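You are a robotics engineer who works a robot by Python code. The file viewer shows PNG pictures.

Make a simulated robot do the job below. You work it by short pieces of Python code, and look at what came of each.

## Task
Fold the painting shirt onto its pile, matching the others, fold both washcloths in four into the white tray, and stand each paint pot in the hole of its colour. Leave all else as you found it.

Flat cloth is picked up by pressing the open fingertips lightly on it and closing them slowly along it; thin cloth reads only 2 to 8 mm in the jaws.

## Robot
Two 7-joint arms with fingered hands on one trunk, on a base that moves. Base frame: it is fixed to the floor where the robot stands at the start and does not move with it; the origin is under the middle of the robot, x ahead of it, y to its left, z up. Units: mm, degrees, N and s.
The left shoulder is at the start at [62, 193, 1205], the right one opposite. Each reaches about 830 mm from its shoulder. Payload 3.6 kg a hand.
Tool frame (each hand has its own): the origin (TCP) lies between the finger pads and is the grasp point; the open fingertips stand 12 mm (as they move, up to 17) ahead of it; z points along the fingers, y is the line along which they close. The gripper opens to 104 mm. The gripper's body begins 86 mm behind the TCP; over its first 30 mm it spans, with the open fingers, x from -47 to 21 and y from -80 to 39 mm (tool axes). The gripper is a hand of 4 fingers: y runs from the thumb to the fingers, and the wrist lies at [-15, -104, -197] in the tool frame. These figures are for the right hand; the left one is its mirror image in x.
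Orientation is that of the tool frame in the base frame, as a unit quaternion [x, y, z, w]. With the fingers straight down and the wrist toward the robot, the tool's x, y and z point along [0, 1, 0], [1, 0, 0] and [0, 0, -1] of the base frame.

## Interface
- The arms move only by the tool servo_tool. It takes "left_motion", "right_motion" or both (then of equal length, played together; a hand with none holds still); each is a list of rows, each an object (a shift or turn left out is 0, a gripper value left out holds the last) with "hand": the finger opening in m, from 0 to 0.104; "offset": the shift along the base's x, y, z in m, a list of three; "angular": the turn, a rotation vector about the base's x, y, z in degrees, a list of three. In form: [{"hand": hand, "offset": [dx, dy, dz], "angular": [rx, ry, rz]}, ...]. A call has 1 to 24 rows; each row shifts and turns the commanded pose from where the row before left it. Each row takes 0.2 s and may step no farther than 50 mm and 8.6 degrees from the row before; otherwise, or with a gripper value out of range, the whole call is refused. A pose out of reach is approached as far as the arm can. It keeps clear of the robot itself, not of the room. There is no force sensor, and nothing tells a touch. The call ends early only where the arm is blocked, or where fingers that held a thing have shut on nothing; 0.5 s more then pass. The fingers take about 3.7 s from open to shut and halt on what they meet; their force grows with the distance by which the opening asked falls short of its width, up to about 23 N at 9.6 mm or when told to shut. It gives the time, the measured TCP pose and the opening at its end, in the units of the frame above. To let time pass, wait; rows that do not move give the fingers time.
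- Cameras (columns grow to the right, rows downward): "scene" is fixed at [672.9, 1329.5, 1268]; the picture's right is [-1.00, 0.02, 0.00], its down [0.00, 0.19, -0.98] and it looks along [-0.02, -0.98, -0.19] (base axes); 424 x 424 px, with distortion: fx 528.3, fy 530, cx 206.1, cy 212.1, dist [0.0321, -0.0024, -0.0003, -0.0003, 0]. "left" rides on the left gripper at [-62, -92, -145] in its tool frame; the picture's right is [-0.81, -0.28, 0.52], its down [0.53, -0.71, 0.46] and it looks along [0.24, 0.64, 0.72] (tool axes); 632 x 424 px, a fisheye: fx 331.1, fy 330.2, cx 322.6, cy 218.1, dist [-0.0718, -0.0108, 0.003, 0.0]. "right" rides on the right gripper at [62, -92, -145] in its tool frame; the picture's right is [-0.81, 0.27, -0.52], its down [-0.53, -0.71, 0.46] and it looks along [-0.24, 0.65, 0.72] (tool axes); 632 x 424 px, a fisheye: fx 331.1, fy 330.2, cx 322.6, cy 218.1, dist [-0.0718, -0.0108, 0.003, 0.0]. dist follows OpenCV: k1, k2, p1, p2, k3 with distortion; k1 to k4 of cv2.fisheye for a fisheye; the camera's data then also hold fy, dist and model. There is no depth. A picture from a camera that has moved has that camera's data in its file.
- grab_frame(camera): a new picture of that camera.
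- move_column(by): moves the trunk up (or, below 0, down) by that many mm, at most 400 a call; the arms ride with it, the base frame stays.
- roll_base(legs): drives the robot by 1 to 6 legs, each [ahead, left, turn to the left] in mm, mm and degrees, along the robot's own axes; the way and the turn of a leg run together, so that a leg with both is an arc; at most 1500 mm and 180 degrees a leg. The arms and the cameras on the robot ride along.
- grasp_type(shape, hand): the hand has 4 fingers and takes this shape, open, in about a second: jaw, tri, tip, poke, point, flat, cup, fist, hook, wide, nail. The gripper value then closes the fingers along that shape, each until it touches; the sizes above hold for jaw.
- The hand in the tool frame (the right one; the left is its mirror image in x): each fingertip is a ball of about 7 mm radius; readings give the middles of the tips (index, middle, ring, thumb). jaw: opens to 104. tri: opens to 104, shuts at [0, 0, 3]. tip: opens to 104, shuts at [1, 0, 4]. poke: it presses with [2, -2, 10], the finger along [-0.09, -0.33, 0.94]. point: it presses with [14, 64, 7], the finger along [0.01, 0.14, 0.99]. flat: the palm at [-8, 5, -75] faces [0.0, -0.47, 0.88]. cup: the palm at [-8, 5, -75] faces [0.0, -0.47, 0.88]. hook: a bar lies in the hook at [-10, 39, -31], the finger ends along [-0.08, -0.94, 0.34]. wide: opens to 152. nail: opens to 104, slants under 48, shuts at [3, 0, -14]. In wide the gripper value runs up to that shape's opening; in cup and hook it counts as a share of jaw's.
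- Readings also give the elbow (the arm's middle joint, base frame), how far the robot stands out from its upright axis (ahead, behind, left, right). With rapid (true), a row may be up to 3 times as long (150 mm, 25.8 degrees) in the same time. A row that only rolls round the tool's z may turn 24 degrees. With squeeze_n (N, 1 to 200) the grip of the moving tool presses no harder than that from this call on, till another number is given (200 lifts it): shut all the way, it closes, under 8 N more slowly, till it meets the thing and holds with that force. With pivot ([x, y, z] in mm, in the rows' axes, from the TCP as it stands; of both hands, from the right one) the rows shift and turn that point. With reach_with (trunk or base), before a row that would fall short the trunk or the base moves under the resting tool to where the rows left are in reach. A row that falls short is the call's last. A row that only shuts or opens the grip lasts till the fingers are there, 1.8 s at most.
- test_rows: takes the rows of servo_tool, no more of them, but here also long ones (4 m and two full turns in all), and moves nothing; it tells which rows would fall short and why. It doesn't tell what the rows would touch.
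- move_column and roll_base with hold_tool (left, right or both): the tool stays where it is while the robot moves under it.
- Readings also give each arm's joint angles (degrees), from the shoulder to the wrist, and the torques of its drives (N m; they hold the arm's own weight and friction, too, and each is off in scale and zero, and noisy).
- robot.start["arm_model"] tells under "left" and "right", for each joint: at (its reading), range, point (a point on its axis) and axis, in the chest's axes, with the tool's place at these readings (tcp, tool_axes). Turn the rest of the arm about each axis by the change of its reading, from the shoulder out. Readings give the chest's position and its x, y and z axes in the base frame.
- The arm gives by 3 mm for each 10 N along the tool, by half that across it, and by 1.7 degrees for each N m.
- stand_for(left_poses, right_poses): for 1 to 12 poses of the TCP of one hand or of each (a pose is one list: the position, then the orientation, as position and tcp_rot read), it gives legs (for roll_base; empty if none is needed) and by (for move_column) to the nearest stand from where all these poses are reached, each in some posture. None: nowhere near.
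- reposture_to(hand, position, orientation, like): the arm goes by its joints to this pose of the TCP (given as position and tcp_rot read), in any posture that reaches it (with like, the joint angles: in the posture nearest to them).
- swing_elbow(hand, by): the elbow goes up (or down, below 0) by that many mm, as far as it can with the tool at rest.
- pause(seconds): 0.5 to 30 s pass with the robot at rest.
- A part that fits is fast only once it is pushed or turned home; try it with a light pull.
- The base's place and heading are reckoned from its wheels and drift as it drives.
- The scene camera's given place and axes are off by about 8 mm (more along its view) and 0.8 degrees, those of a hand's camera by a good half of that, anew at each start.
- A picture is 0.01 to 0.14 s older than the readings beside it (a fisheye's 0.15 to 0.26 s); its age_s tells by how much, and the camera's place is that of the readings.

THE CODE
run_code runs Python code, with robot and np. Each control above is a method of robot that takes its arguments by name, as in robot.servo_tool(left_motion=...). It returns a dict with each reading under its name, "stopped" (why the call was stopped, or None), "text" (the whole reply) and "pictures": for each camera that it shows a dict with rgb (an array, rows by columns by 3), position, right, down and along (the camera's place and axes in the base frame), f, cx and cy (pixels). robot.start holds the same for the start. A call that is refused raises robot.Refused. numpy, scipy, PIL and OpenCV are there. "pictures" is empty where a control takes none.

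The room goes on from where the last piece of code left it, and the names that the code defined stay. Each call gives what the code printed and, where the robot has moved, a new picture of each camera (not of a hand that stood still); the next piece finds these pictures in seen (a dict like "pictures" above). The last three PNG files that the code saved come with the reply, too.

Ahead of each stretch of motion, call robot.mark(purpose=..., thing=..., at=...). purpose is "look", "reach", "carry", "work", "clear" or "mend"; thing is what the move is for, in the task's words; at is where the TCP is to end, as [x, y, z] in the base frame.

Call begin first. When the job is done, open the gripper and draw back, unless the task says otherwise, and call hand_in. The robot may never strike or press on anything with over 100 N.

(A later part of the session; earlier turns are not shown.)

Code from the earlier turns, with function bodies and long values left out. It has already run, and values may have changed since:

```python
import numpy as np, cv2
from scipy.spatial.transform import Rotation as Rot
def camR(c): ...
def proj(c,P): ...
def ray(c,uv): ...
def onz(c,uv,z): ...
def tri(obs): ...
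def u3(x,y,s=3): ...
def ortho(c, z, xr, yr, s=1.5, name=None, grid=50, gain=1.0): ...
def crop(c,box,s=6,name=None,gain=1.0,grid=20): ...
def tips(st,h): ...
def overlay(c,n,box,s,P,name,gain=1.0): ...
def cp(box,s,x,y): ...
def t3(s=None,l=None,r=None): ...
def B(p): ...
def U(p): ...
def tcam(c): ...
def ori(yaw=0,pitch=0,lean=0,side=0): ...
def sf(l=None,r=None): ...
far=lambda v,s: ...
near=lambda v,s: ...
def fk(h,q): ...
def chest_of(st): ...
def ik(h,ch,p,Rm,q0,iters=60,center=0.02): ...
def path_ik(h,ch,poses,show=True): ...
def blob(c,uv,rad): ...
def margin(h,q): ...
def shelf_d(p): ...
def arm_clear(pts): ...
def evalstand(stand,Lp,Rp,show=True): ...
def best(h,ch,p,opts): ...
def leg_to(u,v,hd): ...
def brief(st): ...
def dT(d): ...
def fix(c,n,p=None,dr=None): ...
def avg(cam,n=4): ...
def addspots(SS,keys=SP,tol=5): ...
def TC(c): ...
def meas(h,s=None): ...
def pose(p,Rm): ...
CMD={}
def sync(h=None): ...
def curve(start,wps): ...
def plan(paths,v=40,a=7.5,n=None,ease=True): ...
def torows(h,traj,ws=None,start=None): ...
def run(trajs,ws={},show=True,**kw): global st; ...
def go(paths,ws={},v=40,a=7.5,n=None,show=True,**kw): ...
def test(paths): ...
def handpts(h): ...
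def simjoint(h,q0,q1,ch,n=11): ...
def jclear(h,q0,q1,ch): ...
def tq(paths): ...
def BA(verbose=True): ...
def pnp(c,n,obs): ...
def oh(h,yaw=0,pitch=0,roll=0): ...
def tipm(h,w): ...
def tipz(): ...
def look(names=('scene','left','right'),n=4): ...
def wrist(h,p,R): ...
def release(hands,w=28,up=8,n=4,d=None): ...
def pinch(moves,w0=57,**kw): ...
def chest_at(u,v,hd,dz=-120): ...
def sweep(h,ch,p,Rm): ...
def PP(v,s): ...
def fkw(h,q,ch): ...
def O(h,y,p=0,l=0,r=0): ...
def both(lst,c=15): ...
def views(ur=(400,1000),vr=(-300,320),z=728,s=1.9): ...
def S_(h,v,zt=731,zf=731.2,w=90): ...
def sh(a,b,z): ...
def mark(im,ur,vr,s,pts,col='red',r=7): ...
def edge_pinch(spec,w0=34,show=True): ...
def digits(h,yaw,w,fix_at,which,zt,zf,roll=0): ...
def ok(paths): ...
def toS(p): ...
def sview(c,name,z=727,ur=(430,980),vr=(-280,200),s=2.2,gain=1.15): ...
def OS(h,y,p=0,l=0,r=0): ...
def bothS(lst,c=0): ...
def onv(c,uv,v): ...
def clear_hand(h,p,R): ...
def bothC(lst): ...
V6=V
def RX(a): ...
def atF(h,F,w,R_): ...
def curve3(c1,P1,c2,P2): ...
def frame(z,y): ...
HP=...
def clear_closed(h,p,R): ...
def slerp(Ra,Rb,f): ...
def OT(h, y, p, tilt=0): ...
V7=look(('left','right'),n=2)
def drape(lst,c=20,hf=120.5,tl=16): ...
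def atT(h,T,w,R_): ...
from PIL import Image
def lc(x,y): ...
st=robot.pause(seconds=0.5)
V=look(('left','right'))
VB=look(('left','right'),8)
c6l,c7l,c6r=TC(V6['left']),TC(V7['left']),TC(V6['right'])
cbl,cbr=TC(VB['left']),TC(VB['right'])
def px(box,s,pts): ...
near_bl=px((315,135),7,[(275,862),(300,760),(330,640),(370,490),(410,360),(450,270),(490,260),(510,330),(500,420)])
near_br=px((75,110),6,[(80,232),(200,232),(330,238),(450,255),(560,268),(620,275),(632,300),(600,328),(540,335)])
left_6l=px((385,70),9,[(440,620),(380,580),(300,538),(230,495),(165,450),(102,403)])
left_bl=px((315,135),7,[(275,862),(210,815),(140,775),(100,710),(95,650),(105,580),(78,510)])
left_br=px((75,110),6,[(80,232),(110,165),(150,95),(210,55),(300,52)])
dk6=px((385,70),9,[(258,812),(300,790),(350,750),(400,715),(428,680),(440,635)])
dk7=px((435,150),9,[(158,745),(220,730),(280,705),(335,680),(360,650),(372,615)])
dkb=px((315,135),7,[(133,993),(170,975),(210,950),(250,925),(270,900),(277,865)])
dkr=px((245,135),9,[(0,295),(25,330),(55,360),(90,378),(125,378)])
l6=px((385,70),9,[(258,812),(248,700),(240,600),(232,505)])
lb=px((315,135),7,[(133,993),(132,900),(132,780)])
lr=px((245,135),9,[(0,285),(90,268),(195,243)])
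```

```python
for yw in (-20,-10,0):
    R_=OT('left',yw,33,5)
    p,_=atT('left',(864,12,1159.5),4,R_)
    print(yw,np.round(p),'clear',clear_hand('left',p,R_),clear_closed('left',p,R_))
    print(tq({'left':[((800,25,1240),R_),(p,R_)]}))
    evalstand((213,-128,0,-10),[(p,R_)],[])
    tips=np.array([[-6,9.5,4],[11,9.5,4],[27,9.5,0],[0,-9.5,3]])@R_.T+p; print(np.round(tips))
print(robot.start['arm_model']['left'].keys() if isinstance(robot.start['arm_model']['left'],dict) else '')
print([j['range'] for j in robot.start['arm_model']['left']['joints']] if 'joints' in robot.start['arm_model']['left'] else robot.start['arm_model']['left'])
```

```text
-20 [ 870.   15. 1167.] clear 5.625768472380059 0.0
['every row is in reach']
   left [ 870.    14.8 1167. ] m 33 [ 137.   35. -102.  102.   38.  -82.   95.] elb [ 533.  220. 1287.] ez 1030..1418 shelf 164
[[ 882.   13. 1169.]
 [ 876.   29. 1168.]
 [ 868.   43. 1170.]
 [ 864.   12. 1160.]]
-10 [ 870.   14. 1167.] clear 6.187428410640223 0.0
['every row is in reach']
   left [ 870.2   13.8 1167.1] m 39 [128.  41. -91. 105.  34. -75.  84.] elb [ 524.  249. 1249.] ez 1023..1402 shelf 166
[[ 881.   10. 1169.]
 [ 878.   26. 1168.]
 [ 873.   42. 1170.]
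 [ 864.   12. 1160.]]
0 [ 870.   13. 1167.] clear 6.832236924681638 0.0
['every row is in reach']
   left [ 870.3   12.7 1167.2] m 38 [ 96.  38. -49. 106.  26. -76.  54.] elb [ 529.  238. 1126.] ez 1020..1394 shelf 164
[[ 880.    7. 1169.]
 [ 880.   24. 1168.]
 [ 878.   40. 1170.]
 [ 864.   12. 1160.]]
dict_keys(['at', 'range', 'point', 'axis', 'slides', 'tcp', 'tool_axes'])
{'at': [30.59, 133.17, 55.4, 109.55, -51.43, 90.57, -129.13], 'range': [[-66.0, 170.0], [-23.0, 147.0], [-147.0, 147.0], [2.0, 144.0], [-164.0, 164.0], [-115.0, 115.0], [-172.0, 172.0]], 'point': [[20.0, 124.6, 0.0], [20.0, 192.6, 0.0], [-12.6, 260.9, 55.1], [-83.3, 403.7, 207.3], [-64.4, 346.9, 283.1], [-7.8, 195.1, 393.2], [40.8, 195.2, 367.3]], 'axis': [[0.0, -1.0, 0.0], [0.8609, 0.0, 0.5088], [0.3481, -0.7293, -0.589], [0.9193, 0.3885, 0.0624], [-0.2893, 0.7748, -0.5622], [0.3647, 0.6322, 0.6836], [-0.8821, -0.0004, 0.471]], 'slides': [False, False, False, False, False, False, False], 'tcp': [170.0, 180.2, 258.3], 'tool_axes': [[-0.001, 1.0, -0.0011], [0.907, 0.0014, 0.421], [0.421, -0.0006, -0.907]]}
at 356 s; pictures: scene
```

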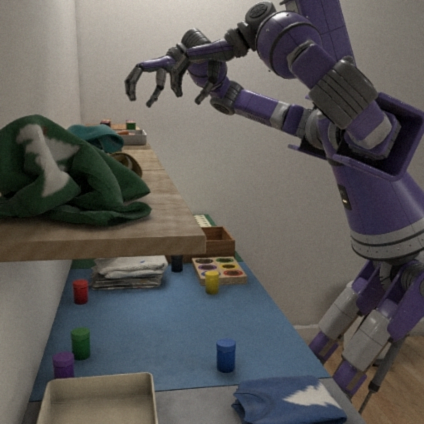

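```python
RT=OT('left',-15,33,5)
p,_=atT('left',(864,13,1159.5),4,RT)
hp=HP*np.array([-1,1,1]); W=p+hp@RT.T
for a,b in zip(hp,W):
    if shelf_d(b)<25: print(a,np.round(b),round(shelf_d(b),1))
robot.mark(purpose='reach',thing='teal washcloth',at=[float(x) for x in B(p)])
pre,_=atT('left',(822,22,1195),22,RT)
path=[(pre,RT)]
ok({'left':path}); go({'left':path},{'left':22},v=30)
st=robot.pause(seconds=0.5)
V=look(('left','right','scene'),6)
crop(V['left'],(230,130,470,400),4,'/tmp/c1.png',1.5,20)
crop(V['scene'],(75,105,155,165),12,'/tmp/c2.png',1.8,10)
```

```text
[ 47. -20.  11.] [ 848.   56. 1143.] 0.0
[47. 25. 11.] [ 884.   68. 1167.] 16.8
[-24. -20.  11.] [ 866.  -12. 1149.] 0.0
[-24.  25.  11.] [ 902.   -0. 1173.] 22.8
left err [ -876.7  1244.8 -1992.9] 155.8 deg
t 357.6 stopped None base [-153.  160.] -0.1 chest [-259.  828. -881.]
left tcp [ -42.1 1271.4 -785.6] w 23.0 q [133.  73. -52. 100. 112. -82. -10.] elb [ 201. 1023. -855.] tq [8.43, -3.21, 4.96, -1.06]
     tips [[-5.8, 17.6, 4.7], [10.7, 18.7, 4.3], [28.2, 18.6, 1.3], [0.1, -19.4, 3.0]]
right tcp [-441.7 1302.2 -649.9] w 29.4 q [134.  42. -72. 100.  68. -78.  47.] elb [-672. 1026. -810.] tq [13.11, -2.12, 7.47, -1.7]
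     tips [[5.4, 22.3, 4.0], [-11.2, 23.5, 3.4], [-27.3, 21.5, -0.4], [-0.4, -22.8, 2.3]]
NOTE ["left joints allow a turn about the tool's z of: [70.0, -100.0]"]
Traceback (most recent call last):
  File "code174", line 9, in <module>
    ok({'left':path}); go({'left':path},{'left':22},v=30)
                       ~~^^^^^^^^^^^^^^^^^^^^^^^^^^^^^^^^
RuntimeError: stopped: None
at 358 s; pictures: scene, left
```

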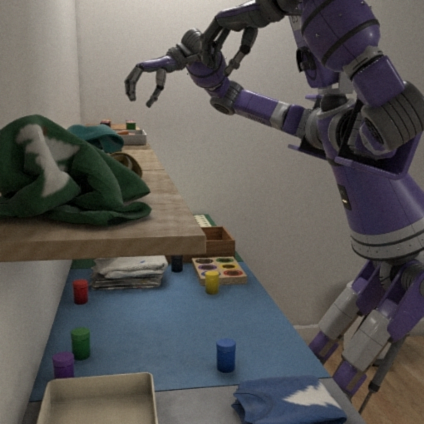

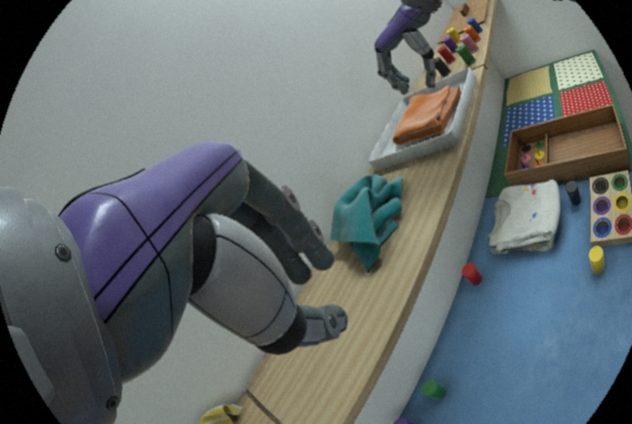

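```python
import types
used=set()
def names(co):
    s=set(co.co_names)
    for c in co.co_consts:
        if isinstance(c,types.CodeType): s|=names(c)
    return s
G=globals()
fn={k:v for k,v in G.items() if isinstance(v,types.FunctionType) and v.__globals__ is G}
for k,f in fn.items():
    used|={n for n in names(f.__code__) if n in G and not isinstance(G[n],(types.FunctionType,types.ModuleType,type))}
print(sorted(used))
for k in ('B','U','TC','meas','torows','shelf_d','handpts','chest_at','sweep'): print(k,[n for n in names(fn[k].__code__) if n in used])
A_=np.c_[VB['left']['right'],VB['left']['down'],VB['left']['along']]; B_=np.c_[cbl['right'],cbl['down'],cbl['along']]
M_=A_@np.linalg.inv(B_); print(M_.tolist(),np.degrees(np.arctan2(M_[1,0],M_[0,0])))
```

```text
['AM', 'CMD', 'CORR', 'DRIFT', 'FS', 'GROUPS', 'HP', 'KNOWN', 'L', 'LOG', 'OBS', 'PIV', 'PT', 'R', 'R0', 'RT', 'SA', 'SO', 'STAND', 'T', 'V', 'bl', 'br', 'bs', 'robot', 'sc', 'st', 'x']
B ['RT']
U ['T', 'RT']
TC []
meas ['STAND', 'DRIFT', 'st', 'RT', 'T']
torows ['CMD', 'STAND', 'DRIFT', 'RT', 'T']
shelf_d []
handpts []
chest_at []
sweep ['FS']
[[0.9897218588192371, -0.14298189288430382, 0.002659650098706972], [0.14295086358321807, 0.9896829640893993, 0.009601445305313707], [-0.0040053548929365095, -0.009122296070214213, 0.999950489289915]] 8.21870112131849
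at 358 s; pictures: none, as the robot has not moved
```

```python
import dis
dis.dis(B); dis.dis(U)
Rcand=Rot.from_euler('z',8.2,degrees=True).as_matrix()
RT=Rcand
print(U(st['right_position']),U(st['chest position']), meas('right')[0], CMD['right'][0])
print(np.degrees(Rot.from_matrix(meas('right')[1]@CMD['right'][1].T).magnitude()))
t2=TC(VB['left']); print(t2['position']-cbl['position'], np.abs(t2['along']-cbl['along']).max(), np.abs(t2['right']-cbl['right']).max())
for k,f in fn.items():
    gl=[i.argval for co in [f.__code__]+[c for c in f.__code__.co_consts if isinstance(c,types.CodeType)] for i in dis.get_instructions(co) if i.opname=='LOAD_GLOBAL' and i.argval in used]
    if gl: print(k,sorted(set(gl)))
```

```text
4           RESUME                   0
              LOAD_GLOBAL              0 (RT)
              LOAD_GLOBAL              2 (np)
              LOAD_ATTR                5 (array + NULL|self)
              LOAD_FAST                0 (p)
              LOAD_GLOBAL              6 (float)
              CALL                     2
              BINARY_OP                4 (@)
              RETURN_VALUE
  5           RESUME                   0
              LOAD_GLOBAL              0 (RT)
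              LOAD_ATTR                2 (T)
              LOAD_GLOBAL              4 (np)
              LOAD_ATTR                7 (array + NULL|self)
              LOAD_FAST                0 (p)
              LOAD_GLOBAL              8 (float)
              CALL                     2
              BINARY_OP                4 (@)
              RETURN_VALUE
[ 801.  -242.1 1270. ] [ 259.1 -128.5 1202.3] [ 800.7 -241.4 1270. ] [-440.9 1302.1 -650. ]
155.5901763560153
[0. 0. 0.] 0.0 0.0
fix ['CORR', 'DRIFT']
BA ['CORR', 'DRIFT', 'GROUPS', 'KNOWN', 'OBS', 'PT']
avg ['STAND', 'robot']
t3 ['L', 'R', 'bl', 'br', 'bs', 'sc']
B ['RT']
U ['RT']
tcam ['RT']
ori ['R0']
pose ['DRIFT', 'RT', 'STAND']
sf ['robot']
fk ['AM']
chest_of ['RT']
ik ['AM']
path_ik ['st']
sweep ['FS']
margin ['AM']
leg_to ['st']
dT ['PIV']
addspots ['OBS', 'PT']
meas ['DRIFT', 'RT', 'STAND', 'st']
sync ['CMD']
plan ['CMD']
torows ['CMD', 'DRIFT', 'RT', 'STAND']
run ['CMD', 'LOG', 'robot', 'st']
test ['CMD', 'robot']
tq ['CMD', 'robot']
pnp ['CORR', 'PT']
tipz ['st']
pinch ['CMD']
release ['CMD']
PP ['R0']
_sweep ['AM']
views ['V']
sh ['SA', 'SO']
edge_pinch ['CMD']
toS ['SA', 'SO']
OS ['SA']
clear_closed ['HP']
at 358 s; pictures: none, as the robot has not moved
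```

```python
RT_SAFE=RT.copy()
sync(); brief(st)
print(CMD)
Rg=OT('left',-15,33,5)
pre,_=atT('left',(822,22,1195),22,Rg); print(pre)
print(np.degrees(Rot.from_matrix(Rg@CMD['left'][1].T).magnitude()))
print(tq({'left':[(pre,Rg)]}))
V=look(('left',),6); VC=V
crop(V['left'],(320,165,420,285),9,'/tmp/c1.png',1.7,20)
```

```text
t 357.6 stopped None base [ 213. -129.] -0.1 chest [ 259. -128. 1202.]
left tcp [ 655.7  149.9 1335.3] w 23.0 q [133.  73. -52. 100. 112. -82. -10.] elb [ 382.  355. 1244.] tq [8.43, -3.21, 4.96, -1.06]
     tips [[-5.8, 17.6, 4.7], [10.7, 18.7, 4.3], [28.2, 18.6, 1.3], [0.1, -19.4, 3.0]]
right tcp [ 801.  -242.1 1270. ] w 29.4 q [134.  42. -72. 100.  68. -78.  47.] elb [ 512. -509. 1281.] tq [13.11, -2.12, 7.47, -1.7]
     tips [[5.4, 22.3, 4.0], [-11.2, 23.5, 3.4], [-27.3, 21.5, -0.4], [-0.4, -22.8, 2.3]]
NOTE ["left joints allow a turn about the tool's z of: [70.0, -100.0]"]
{'left': (array([ 655.6,  150.7, 1335.3]), array([[ 0.7,  0.6,  0.4],
       [ 0.7, -0.7, -0.2],
       [ 0.1,  0.4, -0.9]])), 'right': (array([ 800.7, -241.4, 1270. ]), array([[-0.2,  0.9,  0.3],
       [ 1. ,  0.2,  0.1],
       [-0. ,  0.3, -0.9]]))}
[ 835.4   26.7 1207.2]
61.5143556520597
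['every row is in reach']
at 358 s; pictures: scene, c1.png
```

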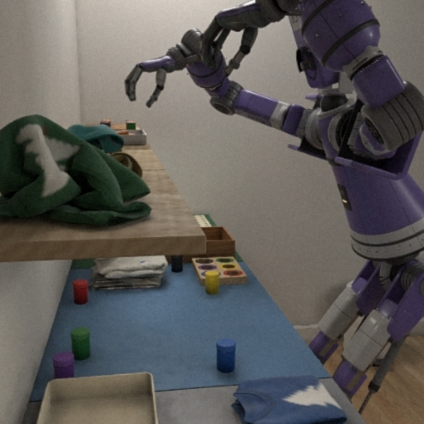

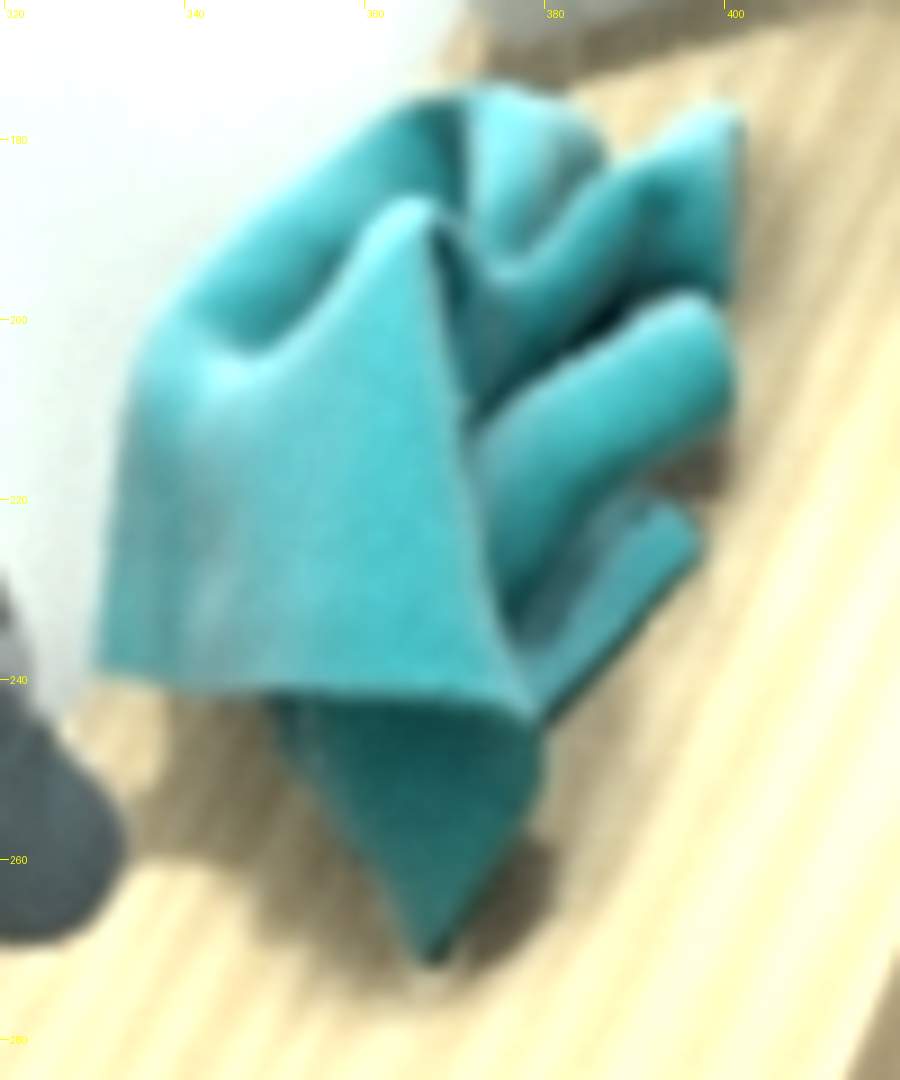

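```python
pg,_=atT('left',(864,13,1159.5),4,Rg)
robot.mark(purpose='reach',thing='teal washcloth',at=[float(x) for x in B(pg)])
path=[(pre,Rg)]
ok({'left':path}); go({'left':path},{'left':22},v=35)
st=robot.pause(seconds=0.5)
V=look(('left','right','scene'),6)
crop(V['left'],(230,130,470,400),4,'/tmp/c1.png',1.5,20)
crop(V['scene'],(75,105,155,165),12,'/tmp/c2.png',1.8,10)
```

```text
left err [ 0.2 -0.6  0.4] 0.5 deg
t 360.2 stopped None base [ 213. -129.] -0.1 chest [ 260. -128. 1200.]
left tcp [ 835.8   25.4 1207.6] w 23.0 q [124.  42. -76. 110.  35. -91.  78.] elb [ 528.  248. 1234.] tq [14.84, 0.24, 7.06, -0.52]
     tips [[-5.8, 17.6, 4.7], [10.7, 18.7, 4.3], [28.2, 18.6, 1.3], [0.1, -19.4, 3.0]]
right tcp [ 800.8 -241.9 1270.2] w 29.4 q [135.  42. -72. 100.  68. -78.  46.] elb [ 512. -509. 1280.] tq [12.2, -1.11, 7.51, -1.65]
     tips [[5.4, 22.3, 4.0], [-11.2, 23.5, 3.4], [-27.3, 21.5, -0.4], [-0.4, -22.8, 2.3]]
NOTE ["left joints allow a turn about the tool's z of: [210.0, -110.0]"]
at 361 s; pictures: scene, left, c1.png, c2.png
```

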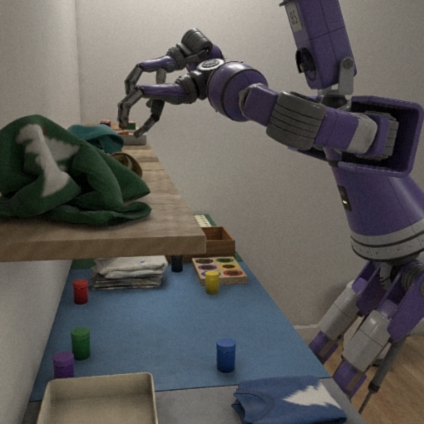

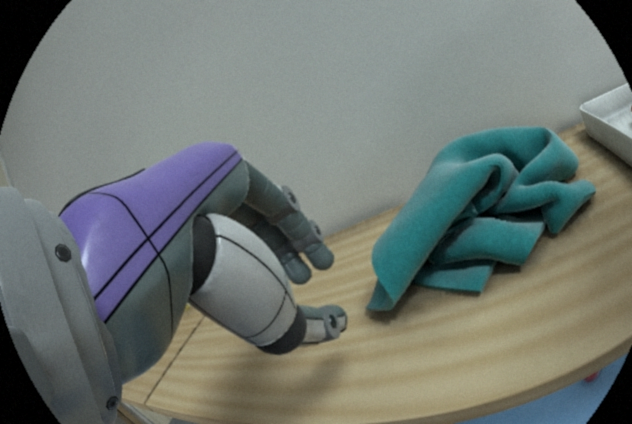

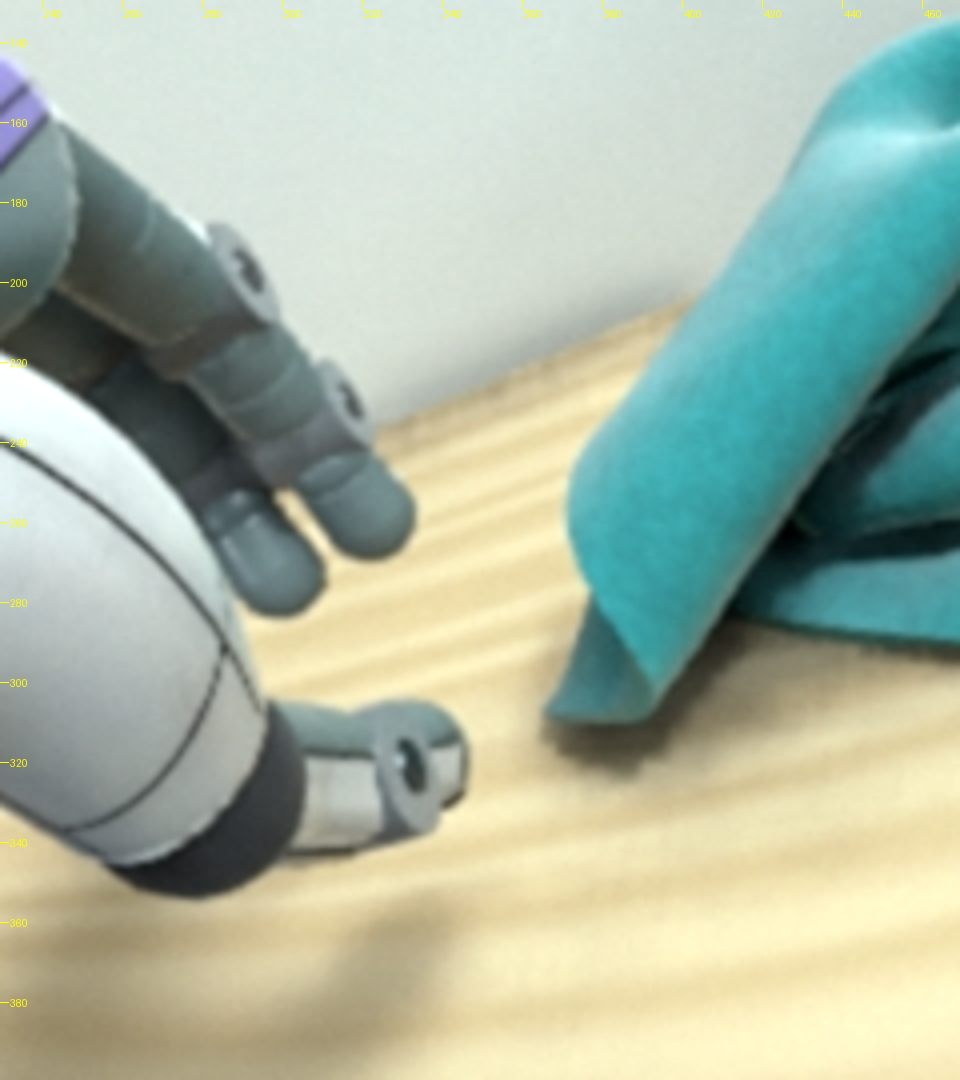

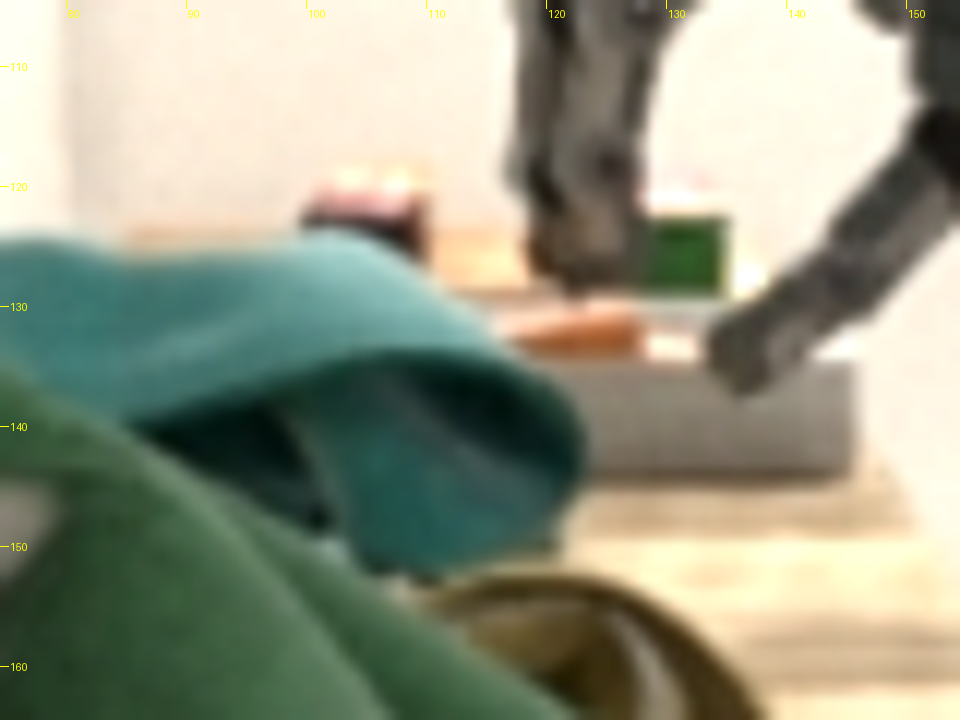

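```python
cn=TC(V['left']); cc=TC(VC['left'])
near_n=px((230,130),4,[(545,713),(580,721),(620,722),(648,712),(657,692),(635,655),(597,598),(572,540),(568,490)])
near_c=px((320,165),9,[(432,968),(470,900),(510,835),(542,780),(545,730),(520,712),(450,700),(350,694),(200,690),(97,678)])
print('tip',tri([(cn,near_n[0]),(cc,near_c[0]),(cbl,px((315,135),7,[(133,993)])[0])]))
print(np.round(curve3(cn,near_n,cc,near_c)))
far_n=px((230,130),4,[(545,713),(565,680),(580,640),(592,600)]); far_c=px((320,165),9,[(425,965),(380,875),(330,800),(285,740),(268,700)])
print(np.round(curve3(cn,far_n,cc,far_c)))
print('B',tri([(cn,(479.5,292)),(cc,px((320,165),9,[(703,548)])[0])]))
```

```text
tip (array([ 874.1,   33.6, 1153.9]), [0.411781720224568, 0.6762928302026214, 0.5999719602499971])
[[ 834.    9. 1186.]
 [ 837.    7. 1180.]
 [ 851.    9. 1166.]
 [ 852.    5. 1166.]
 [ 877.   14. 1149.]
 [ 851.    1. 1178.]
 [ 857.    4. 1186.]
 [ 866.    7. 1192.]
 [ 876.    8. 1195.]]
[[ 874.   34. 1154.]
 [ 879.   29. 1157.]
 [ 883.   24. 1162.]
 [ 887.   20. 1167.]]
B (array([ 854.7,  -49.3, 1153.6]), [0.34571283100772127, 0.1491140534129679])
at 361 s; pictures: none, as the robot has not moved
```

```python
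path=[atT('left',(834,22,1175),17,Rg),atT('left',(837,17,1162),17,Rg),atT('left',(842,11,1159.5),17,Rg),atT('left',(851,10,1159.5),17,Rg)]
ok({'left':path}); go({'left':path},{'left':17},v=10,show=False)
st=robot.pause(seconds=0.5); tipz()
V=look(('left','scene'),6)
crop(V['left'],(260,200,420,370),6,'/tmp/c1.png',1.5,20)
crop(V['scene'],(75,110,155,170),12,'/tmp/c2.png',1.8,10)
```

```text
left [1175.7 1174.1 1176.6 1158.6] [15.47, 0.62, 7.26, -0.22, -0.87, 0.27, -0.02]
right [1274.  1275.  1277.9 1260.1] [12.78, -1.37, 7.5, -1.62, -0.95, 0.64, -0.16]
at 363 s; pictures: scene, left, c1.png, c2.png
```

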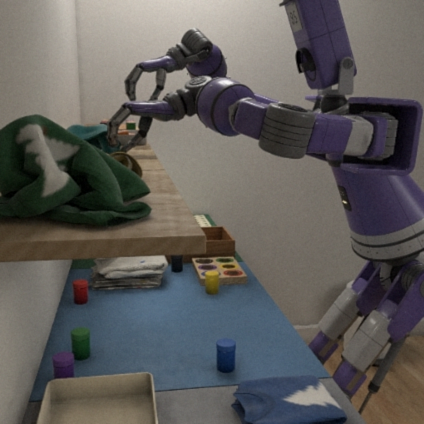

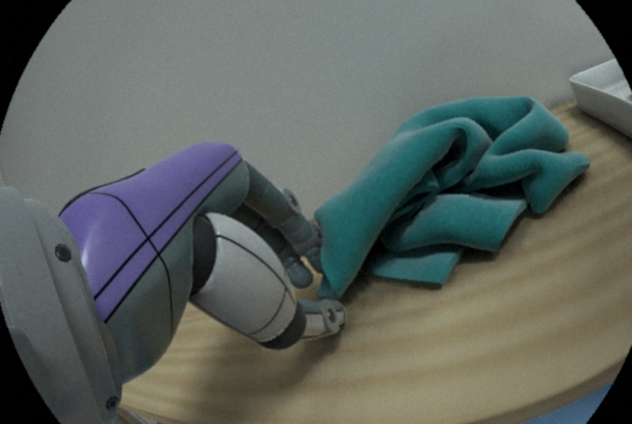

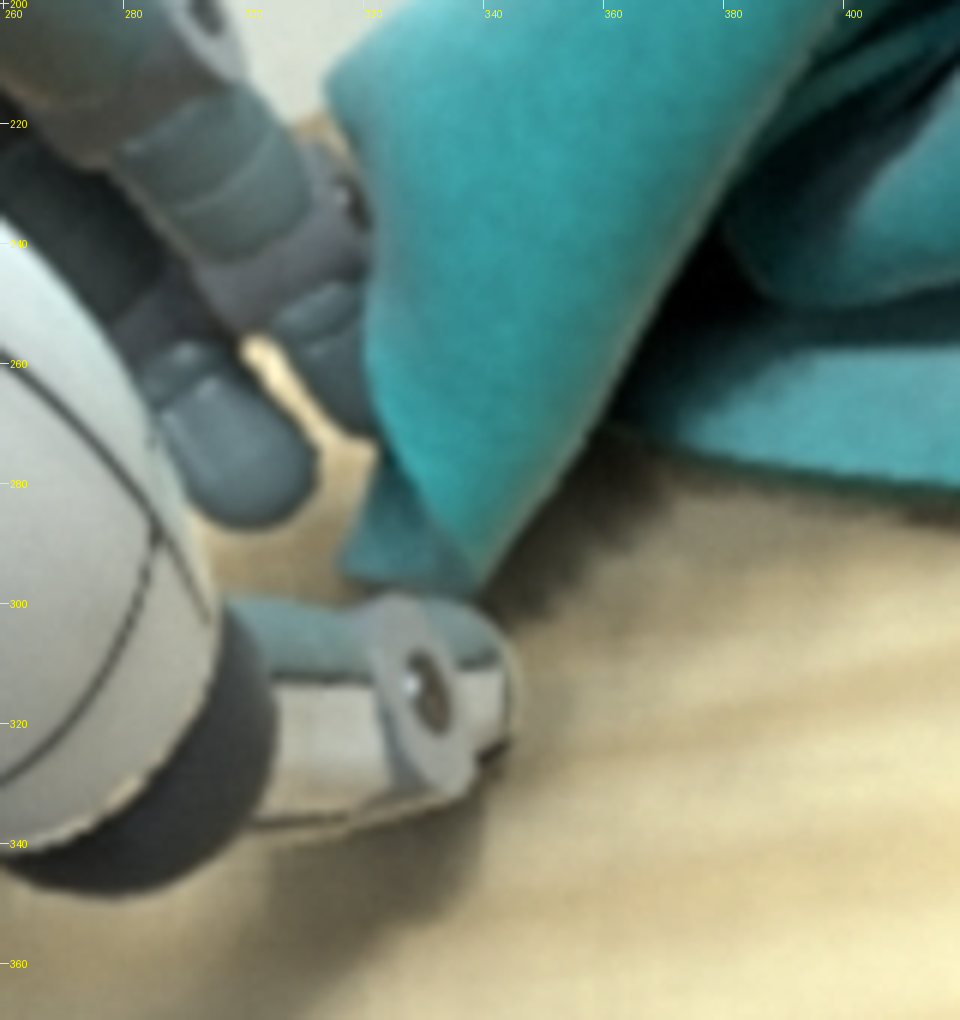

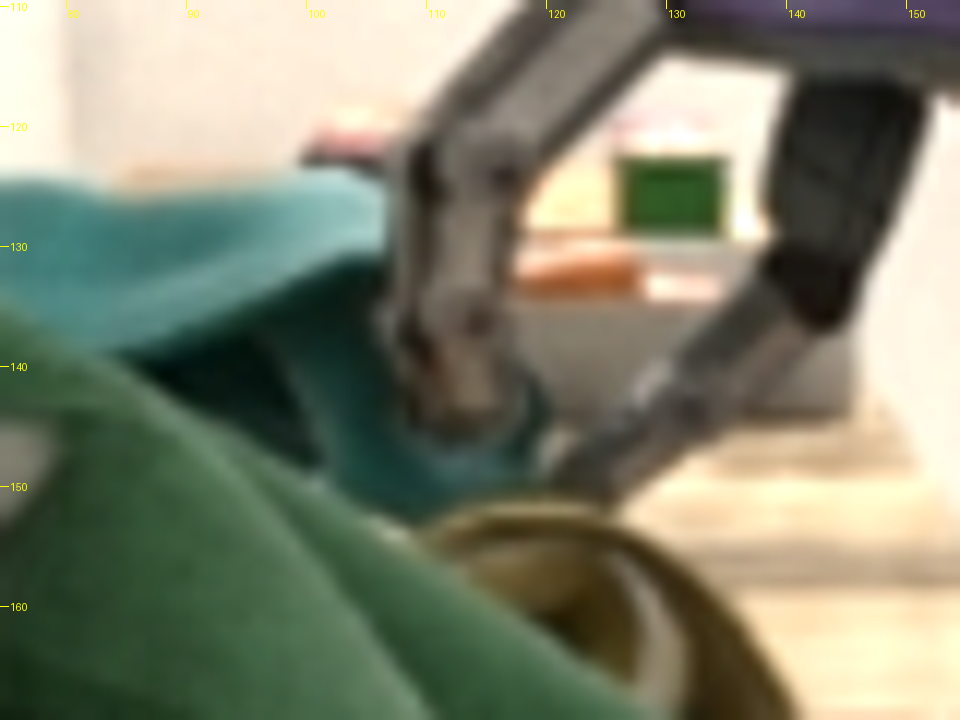

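```python
tr={'left':[atT('left',T_,w_,Rg) for T_,w_ in [((855,9.5,1159.5),17),((859,9,1159.5),13),((861,9,1159.5),8),((863,9,1160),4),((863,9,1160),4),((863,9,1160),4)]]}
run(tr,{'left':[17,13,0,0,0,0]},show=False)
st=robot.pause(seconds=0.5); tipz(); print(st['left_width'],st['left_fingertips'])
V=look(('left','scene'),6)
crop(V['left'],(260,200,420,370),6,'/tmp/c1.png',1.5,20)
crop(V['scene'],(75,110,155,170),12,'/tmp/c2.png',1.8,10)
```

```text
left [1165.9 1162.6 1165.1 1162.5] [15.58, 0.44, 7.27, -0.21, -0.84, 0.29, -0.02]
right [1274.  1275.  1277.9 1260.1] [12.69, -1.58, 7.45, -1.69, -0.95, 0.66, -0.14]
0.0 [[-4.8, 5.2, 5.5], [9.6, -0.1, 4.8], [28.7, -0.6, -0.1], [1.3, -4.6, 2.9]]
at 365 s; pictures: scene, left, c1.png, c2.png
```

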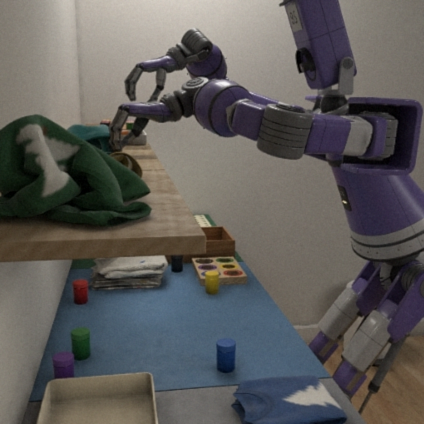

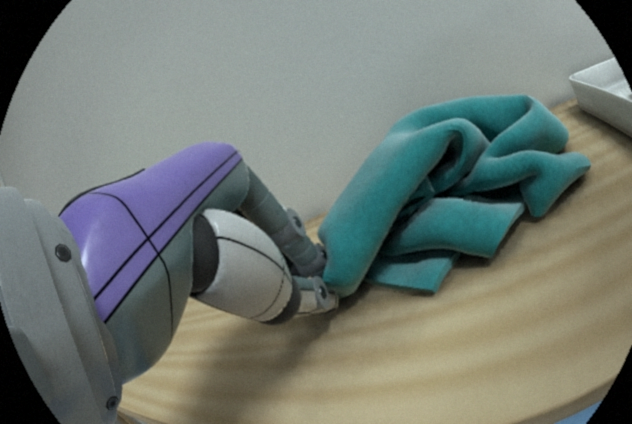

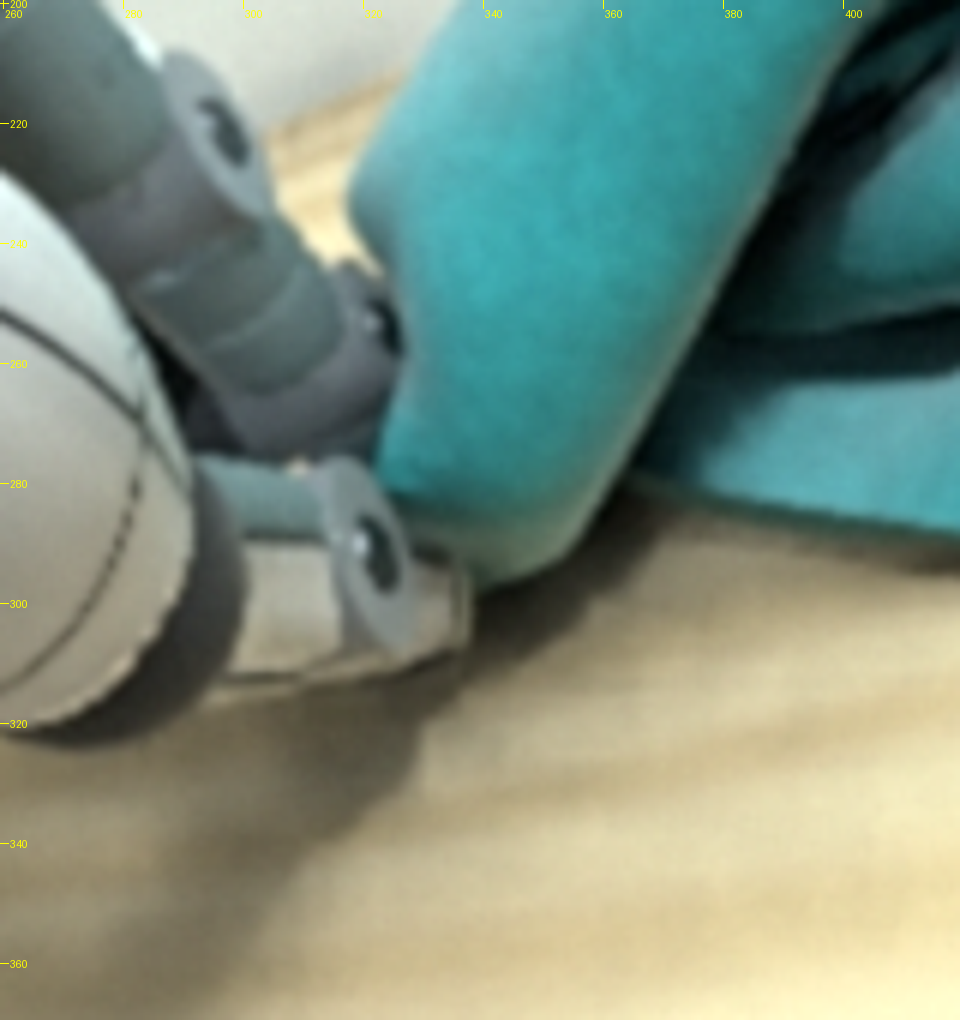

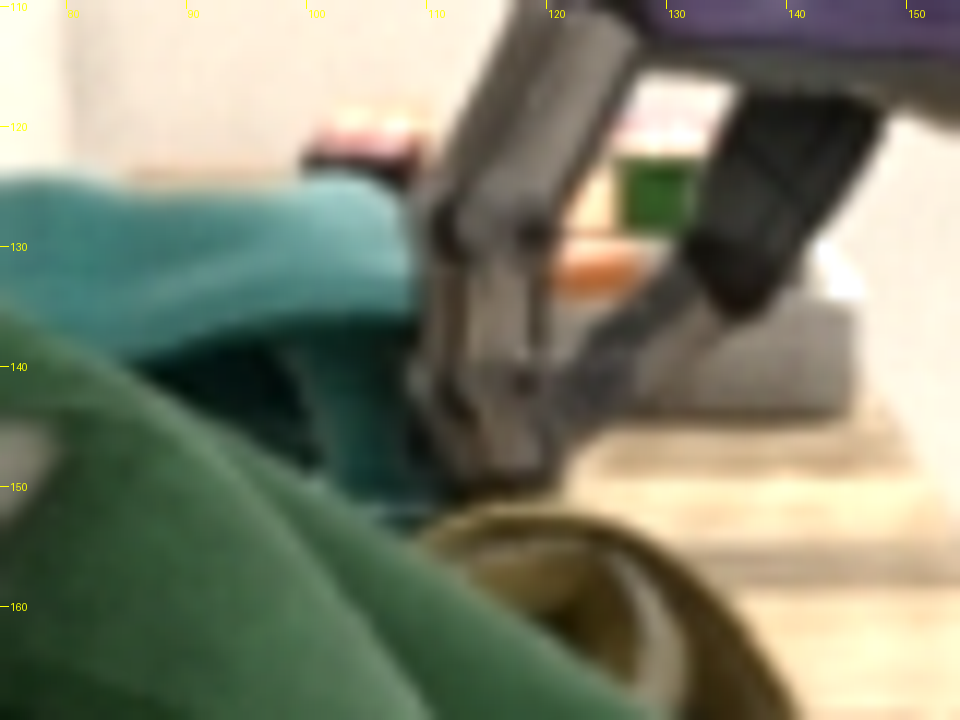

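```python
robot.mark(purpose='work',thing='teal washcloth',at=[float(x) for x in B((850,70,1270))])
path=[((869,20,1190),OT('left',-12,32,5)),((860,40,1230),OT('left',-5,28,5)),((848,65,1270),OT('left',2,25,5))]
ok({'left':path}); go({'left':path},v=14,show=False)
st=robot.pause(seconds=0.5); print(st['left_width'],st['left_fingertips'])
V=look(('left','scene','right'),6)
def show2(V,ks=('left','right'),g=1.2):
    for k in ks:
        im=np.clip(V[k]['rgb']*g,0,255).astype(np.uint8); Image.fromarray(im).resize((im.shape[1]*2,im.shape[0]*2),Image.LANCZOS).save(f'/tmp/v_{k}.png')
show2(V,('left','right','scene'))
```

```text
0.0 [[-7.2, 2.6, 4.2], [11.4, 2.7, 3.2], [28.2, 4.1, -0.5], [2.5, -6.0, 3.8]]
at 374 s; pictures: scene, left, v_left.png, v_right.png, v_scene.png
```

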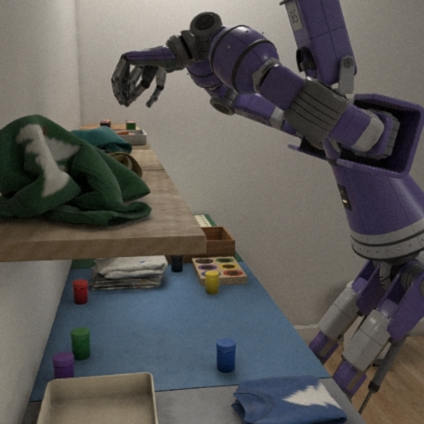

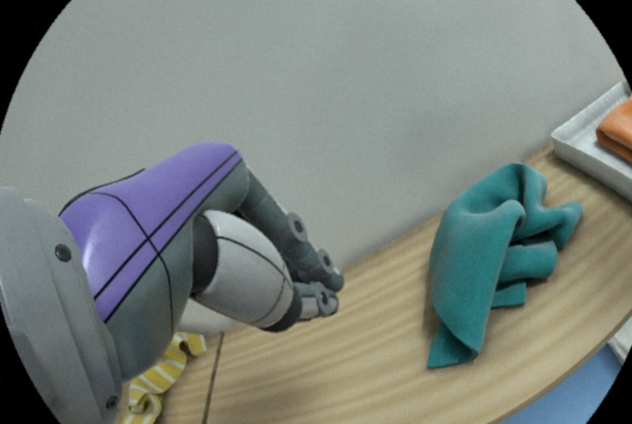

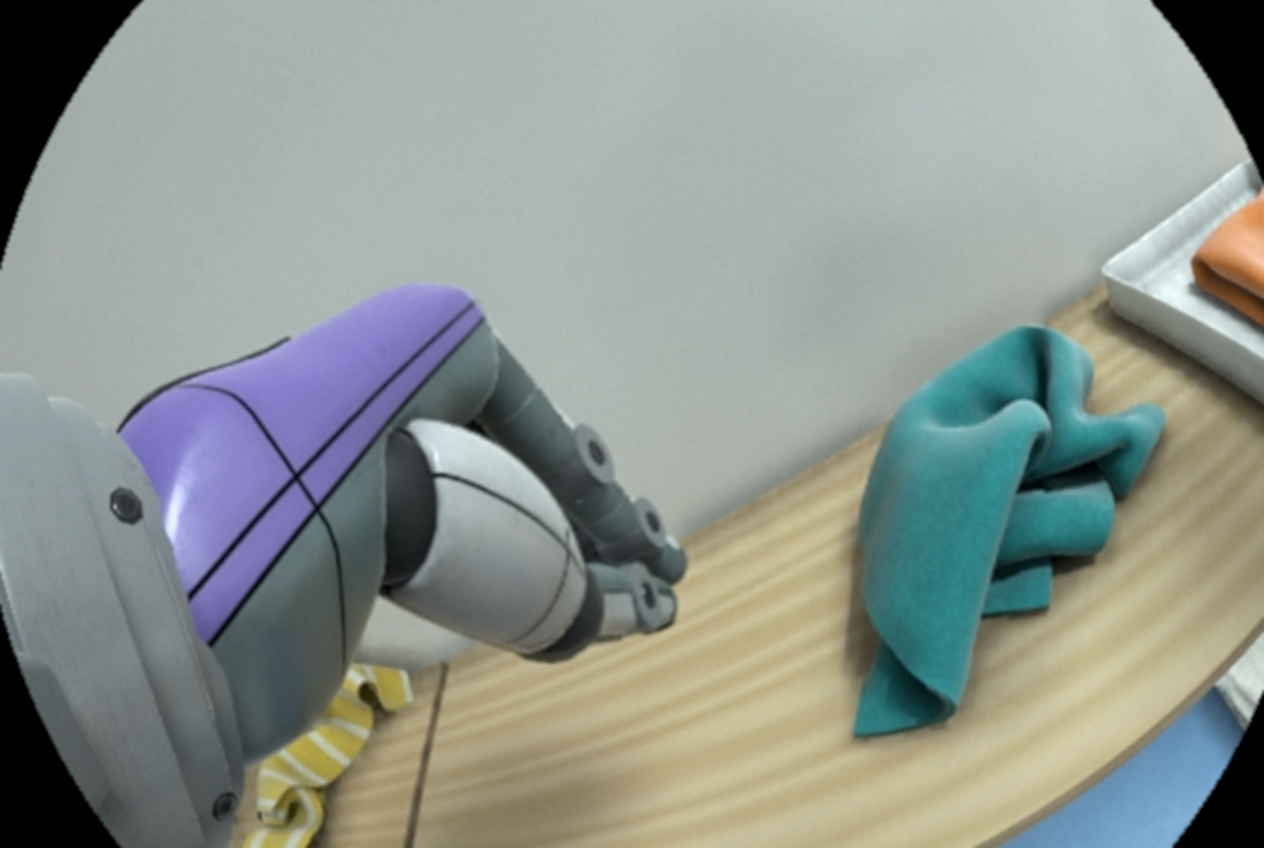

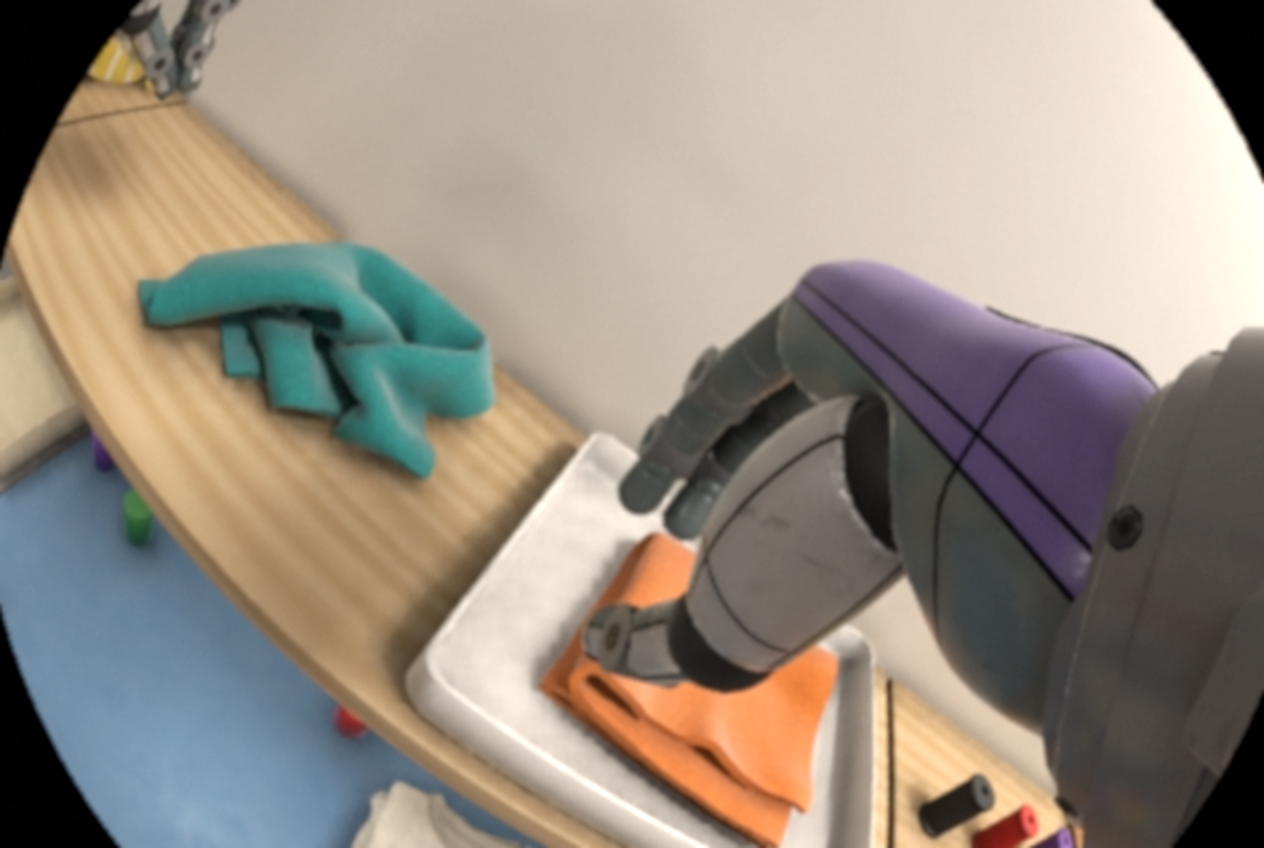

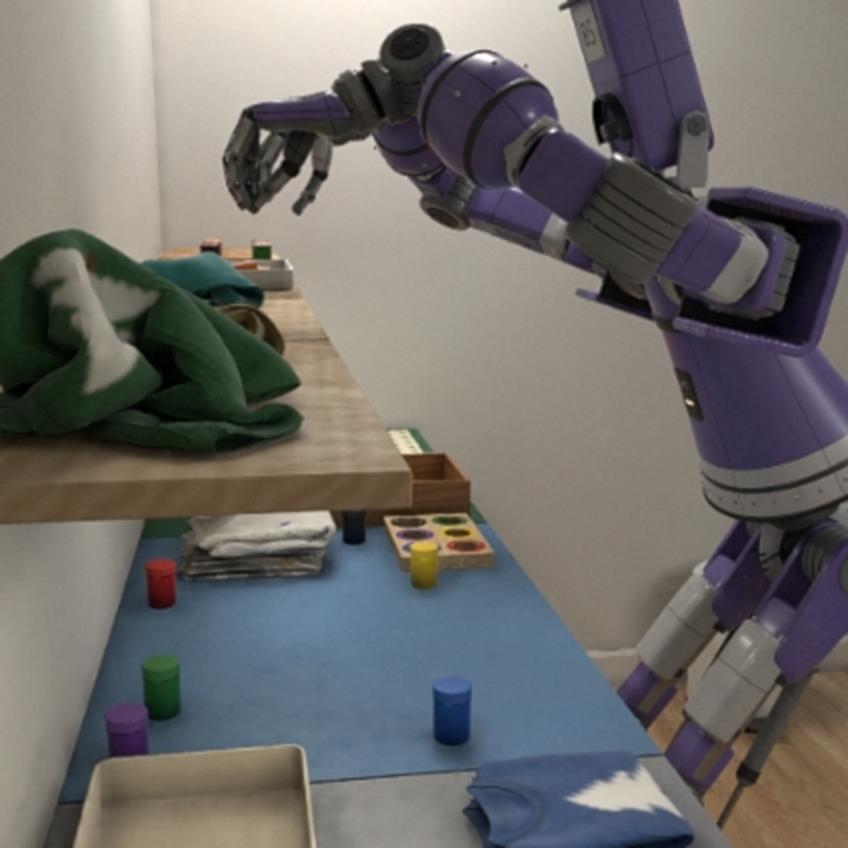

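```python
VD=look(('left','scene','right'),8); brief(st)
crop(VD['left'],(410,240,540,385),7,'/tmp/c1.png',1.7,20)
crop(VD['right'],(60,110,180,200),8,'/tmp/c2.png',1.5,20)
crop(VD['scene'],(70,115,150,165),12,'/tmp/c3.png',1.8,10)
```

```text
t 368.3 stopped None base [ 213. -129.] -0.1 chest [ 259. -128. 1202.]
left tcp [ 848.1   63.4 1270.1] w 0.0 q [129.  48. -68.  96.  59. -74.  48.] elb [ 501.  276. 1254.] tq [14.14, -1.38, 6.75, -0.59]
     tips [[-7.2, 2.6, 4.2], [11.4, 2.7, 3.2], [28.2, 4.1, -0.5], [2.5, -6.0, 3.8]]
right tcp [ 800.9 -242.  1270.1] w 29.4 q [134.  42. -72. 100.  68. -78.  47.] elb [ 512. -509. 1281.] tq [12.76, -1.56, 7.48, -1.67]
     tips [[5.4, 22.3, 4.0], [-11.2, 23.5, 3.4], [-27.3, 21.5, -0.4], [-0.4, -22.8, 2.3]]
at 382 s; pictures: c1.png, c2.png, c3.png
```

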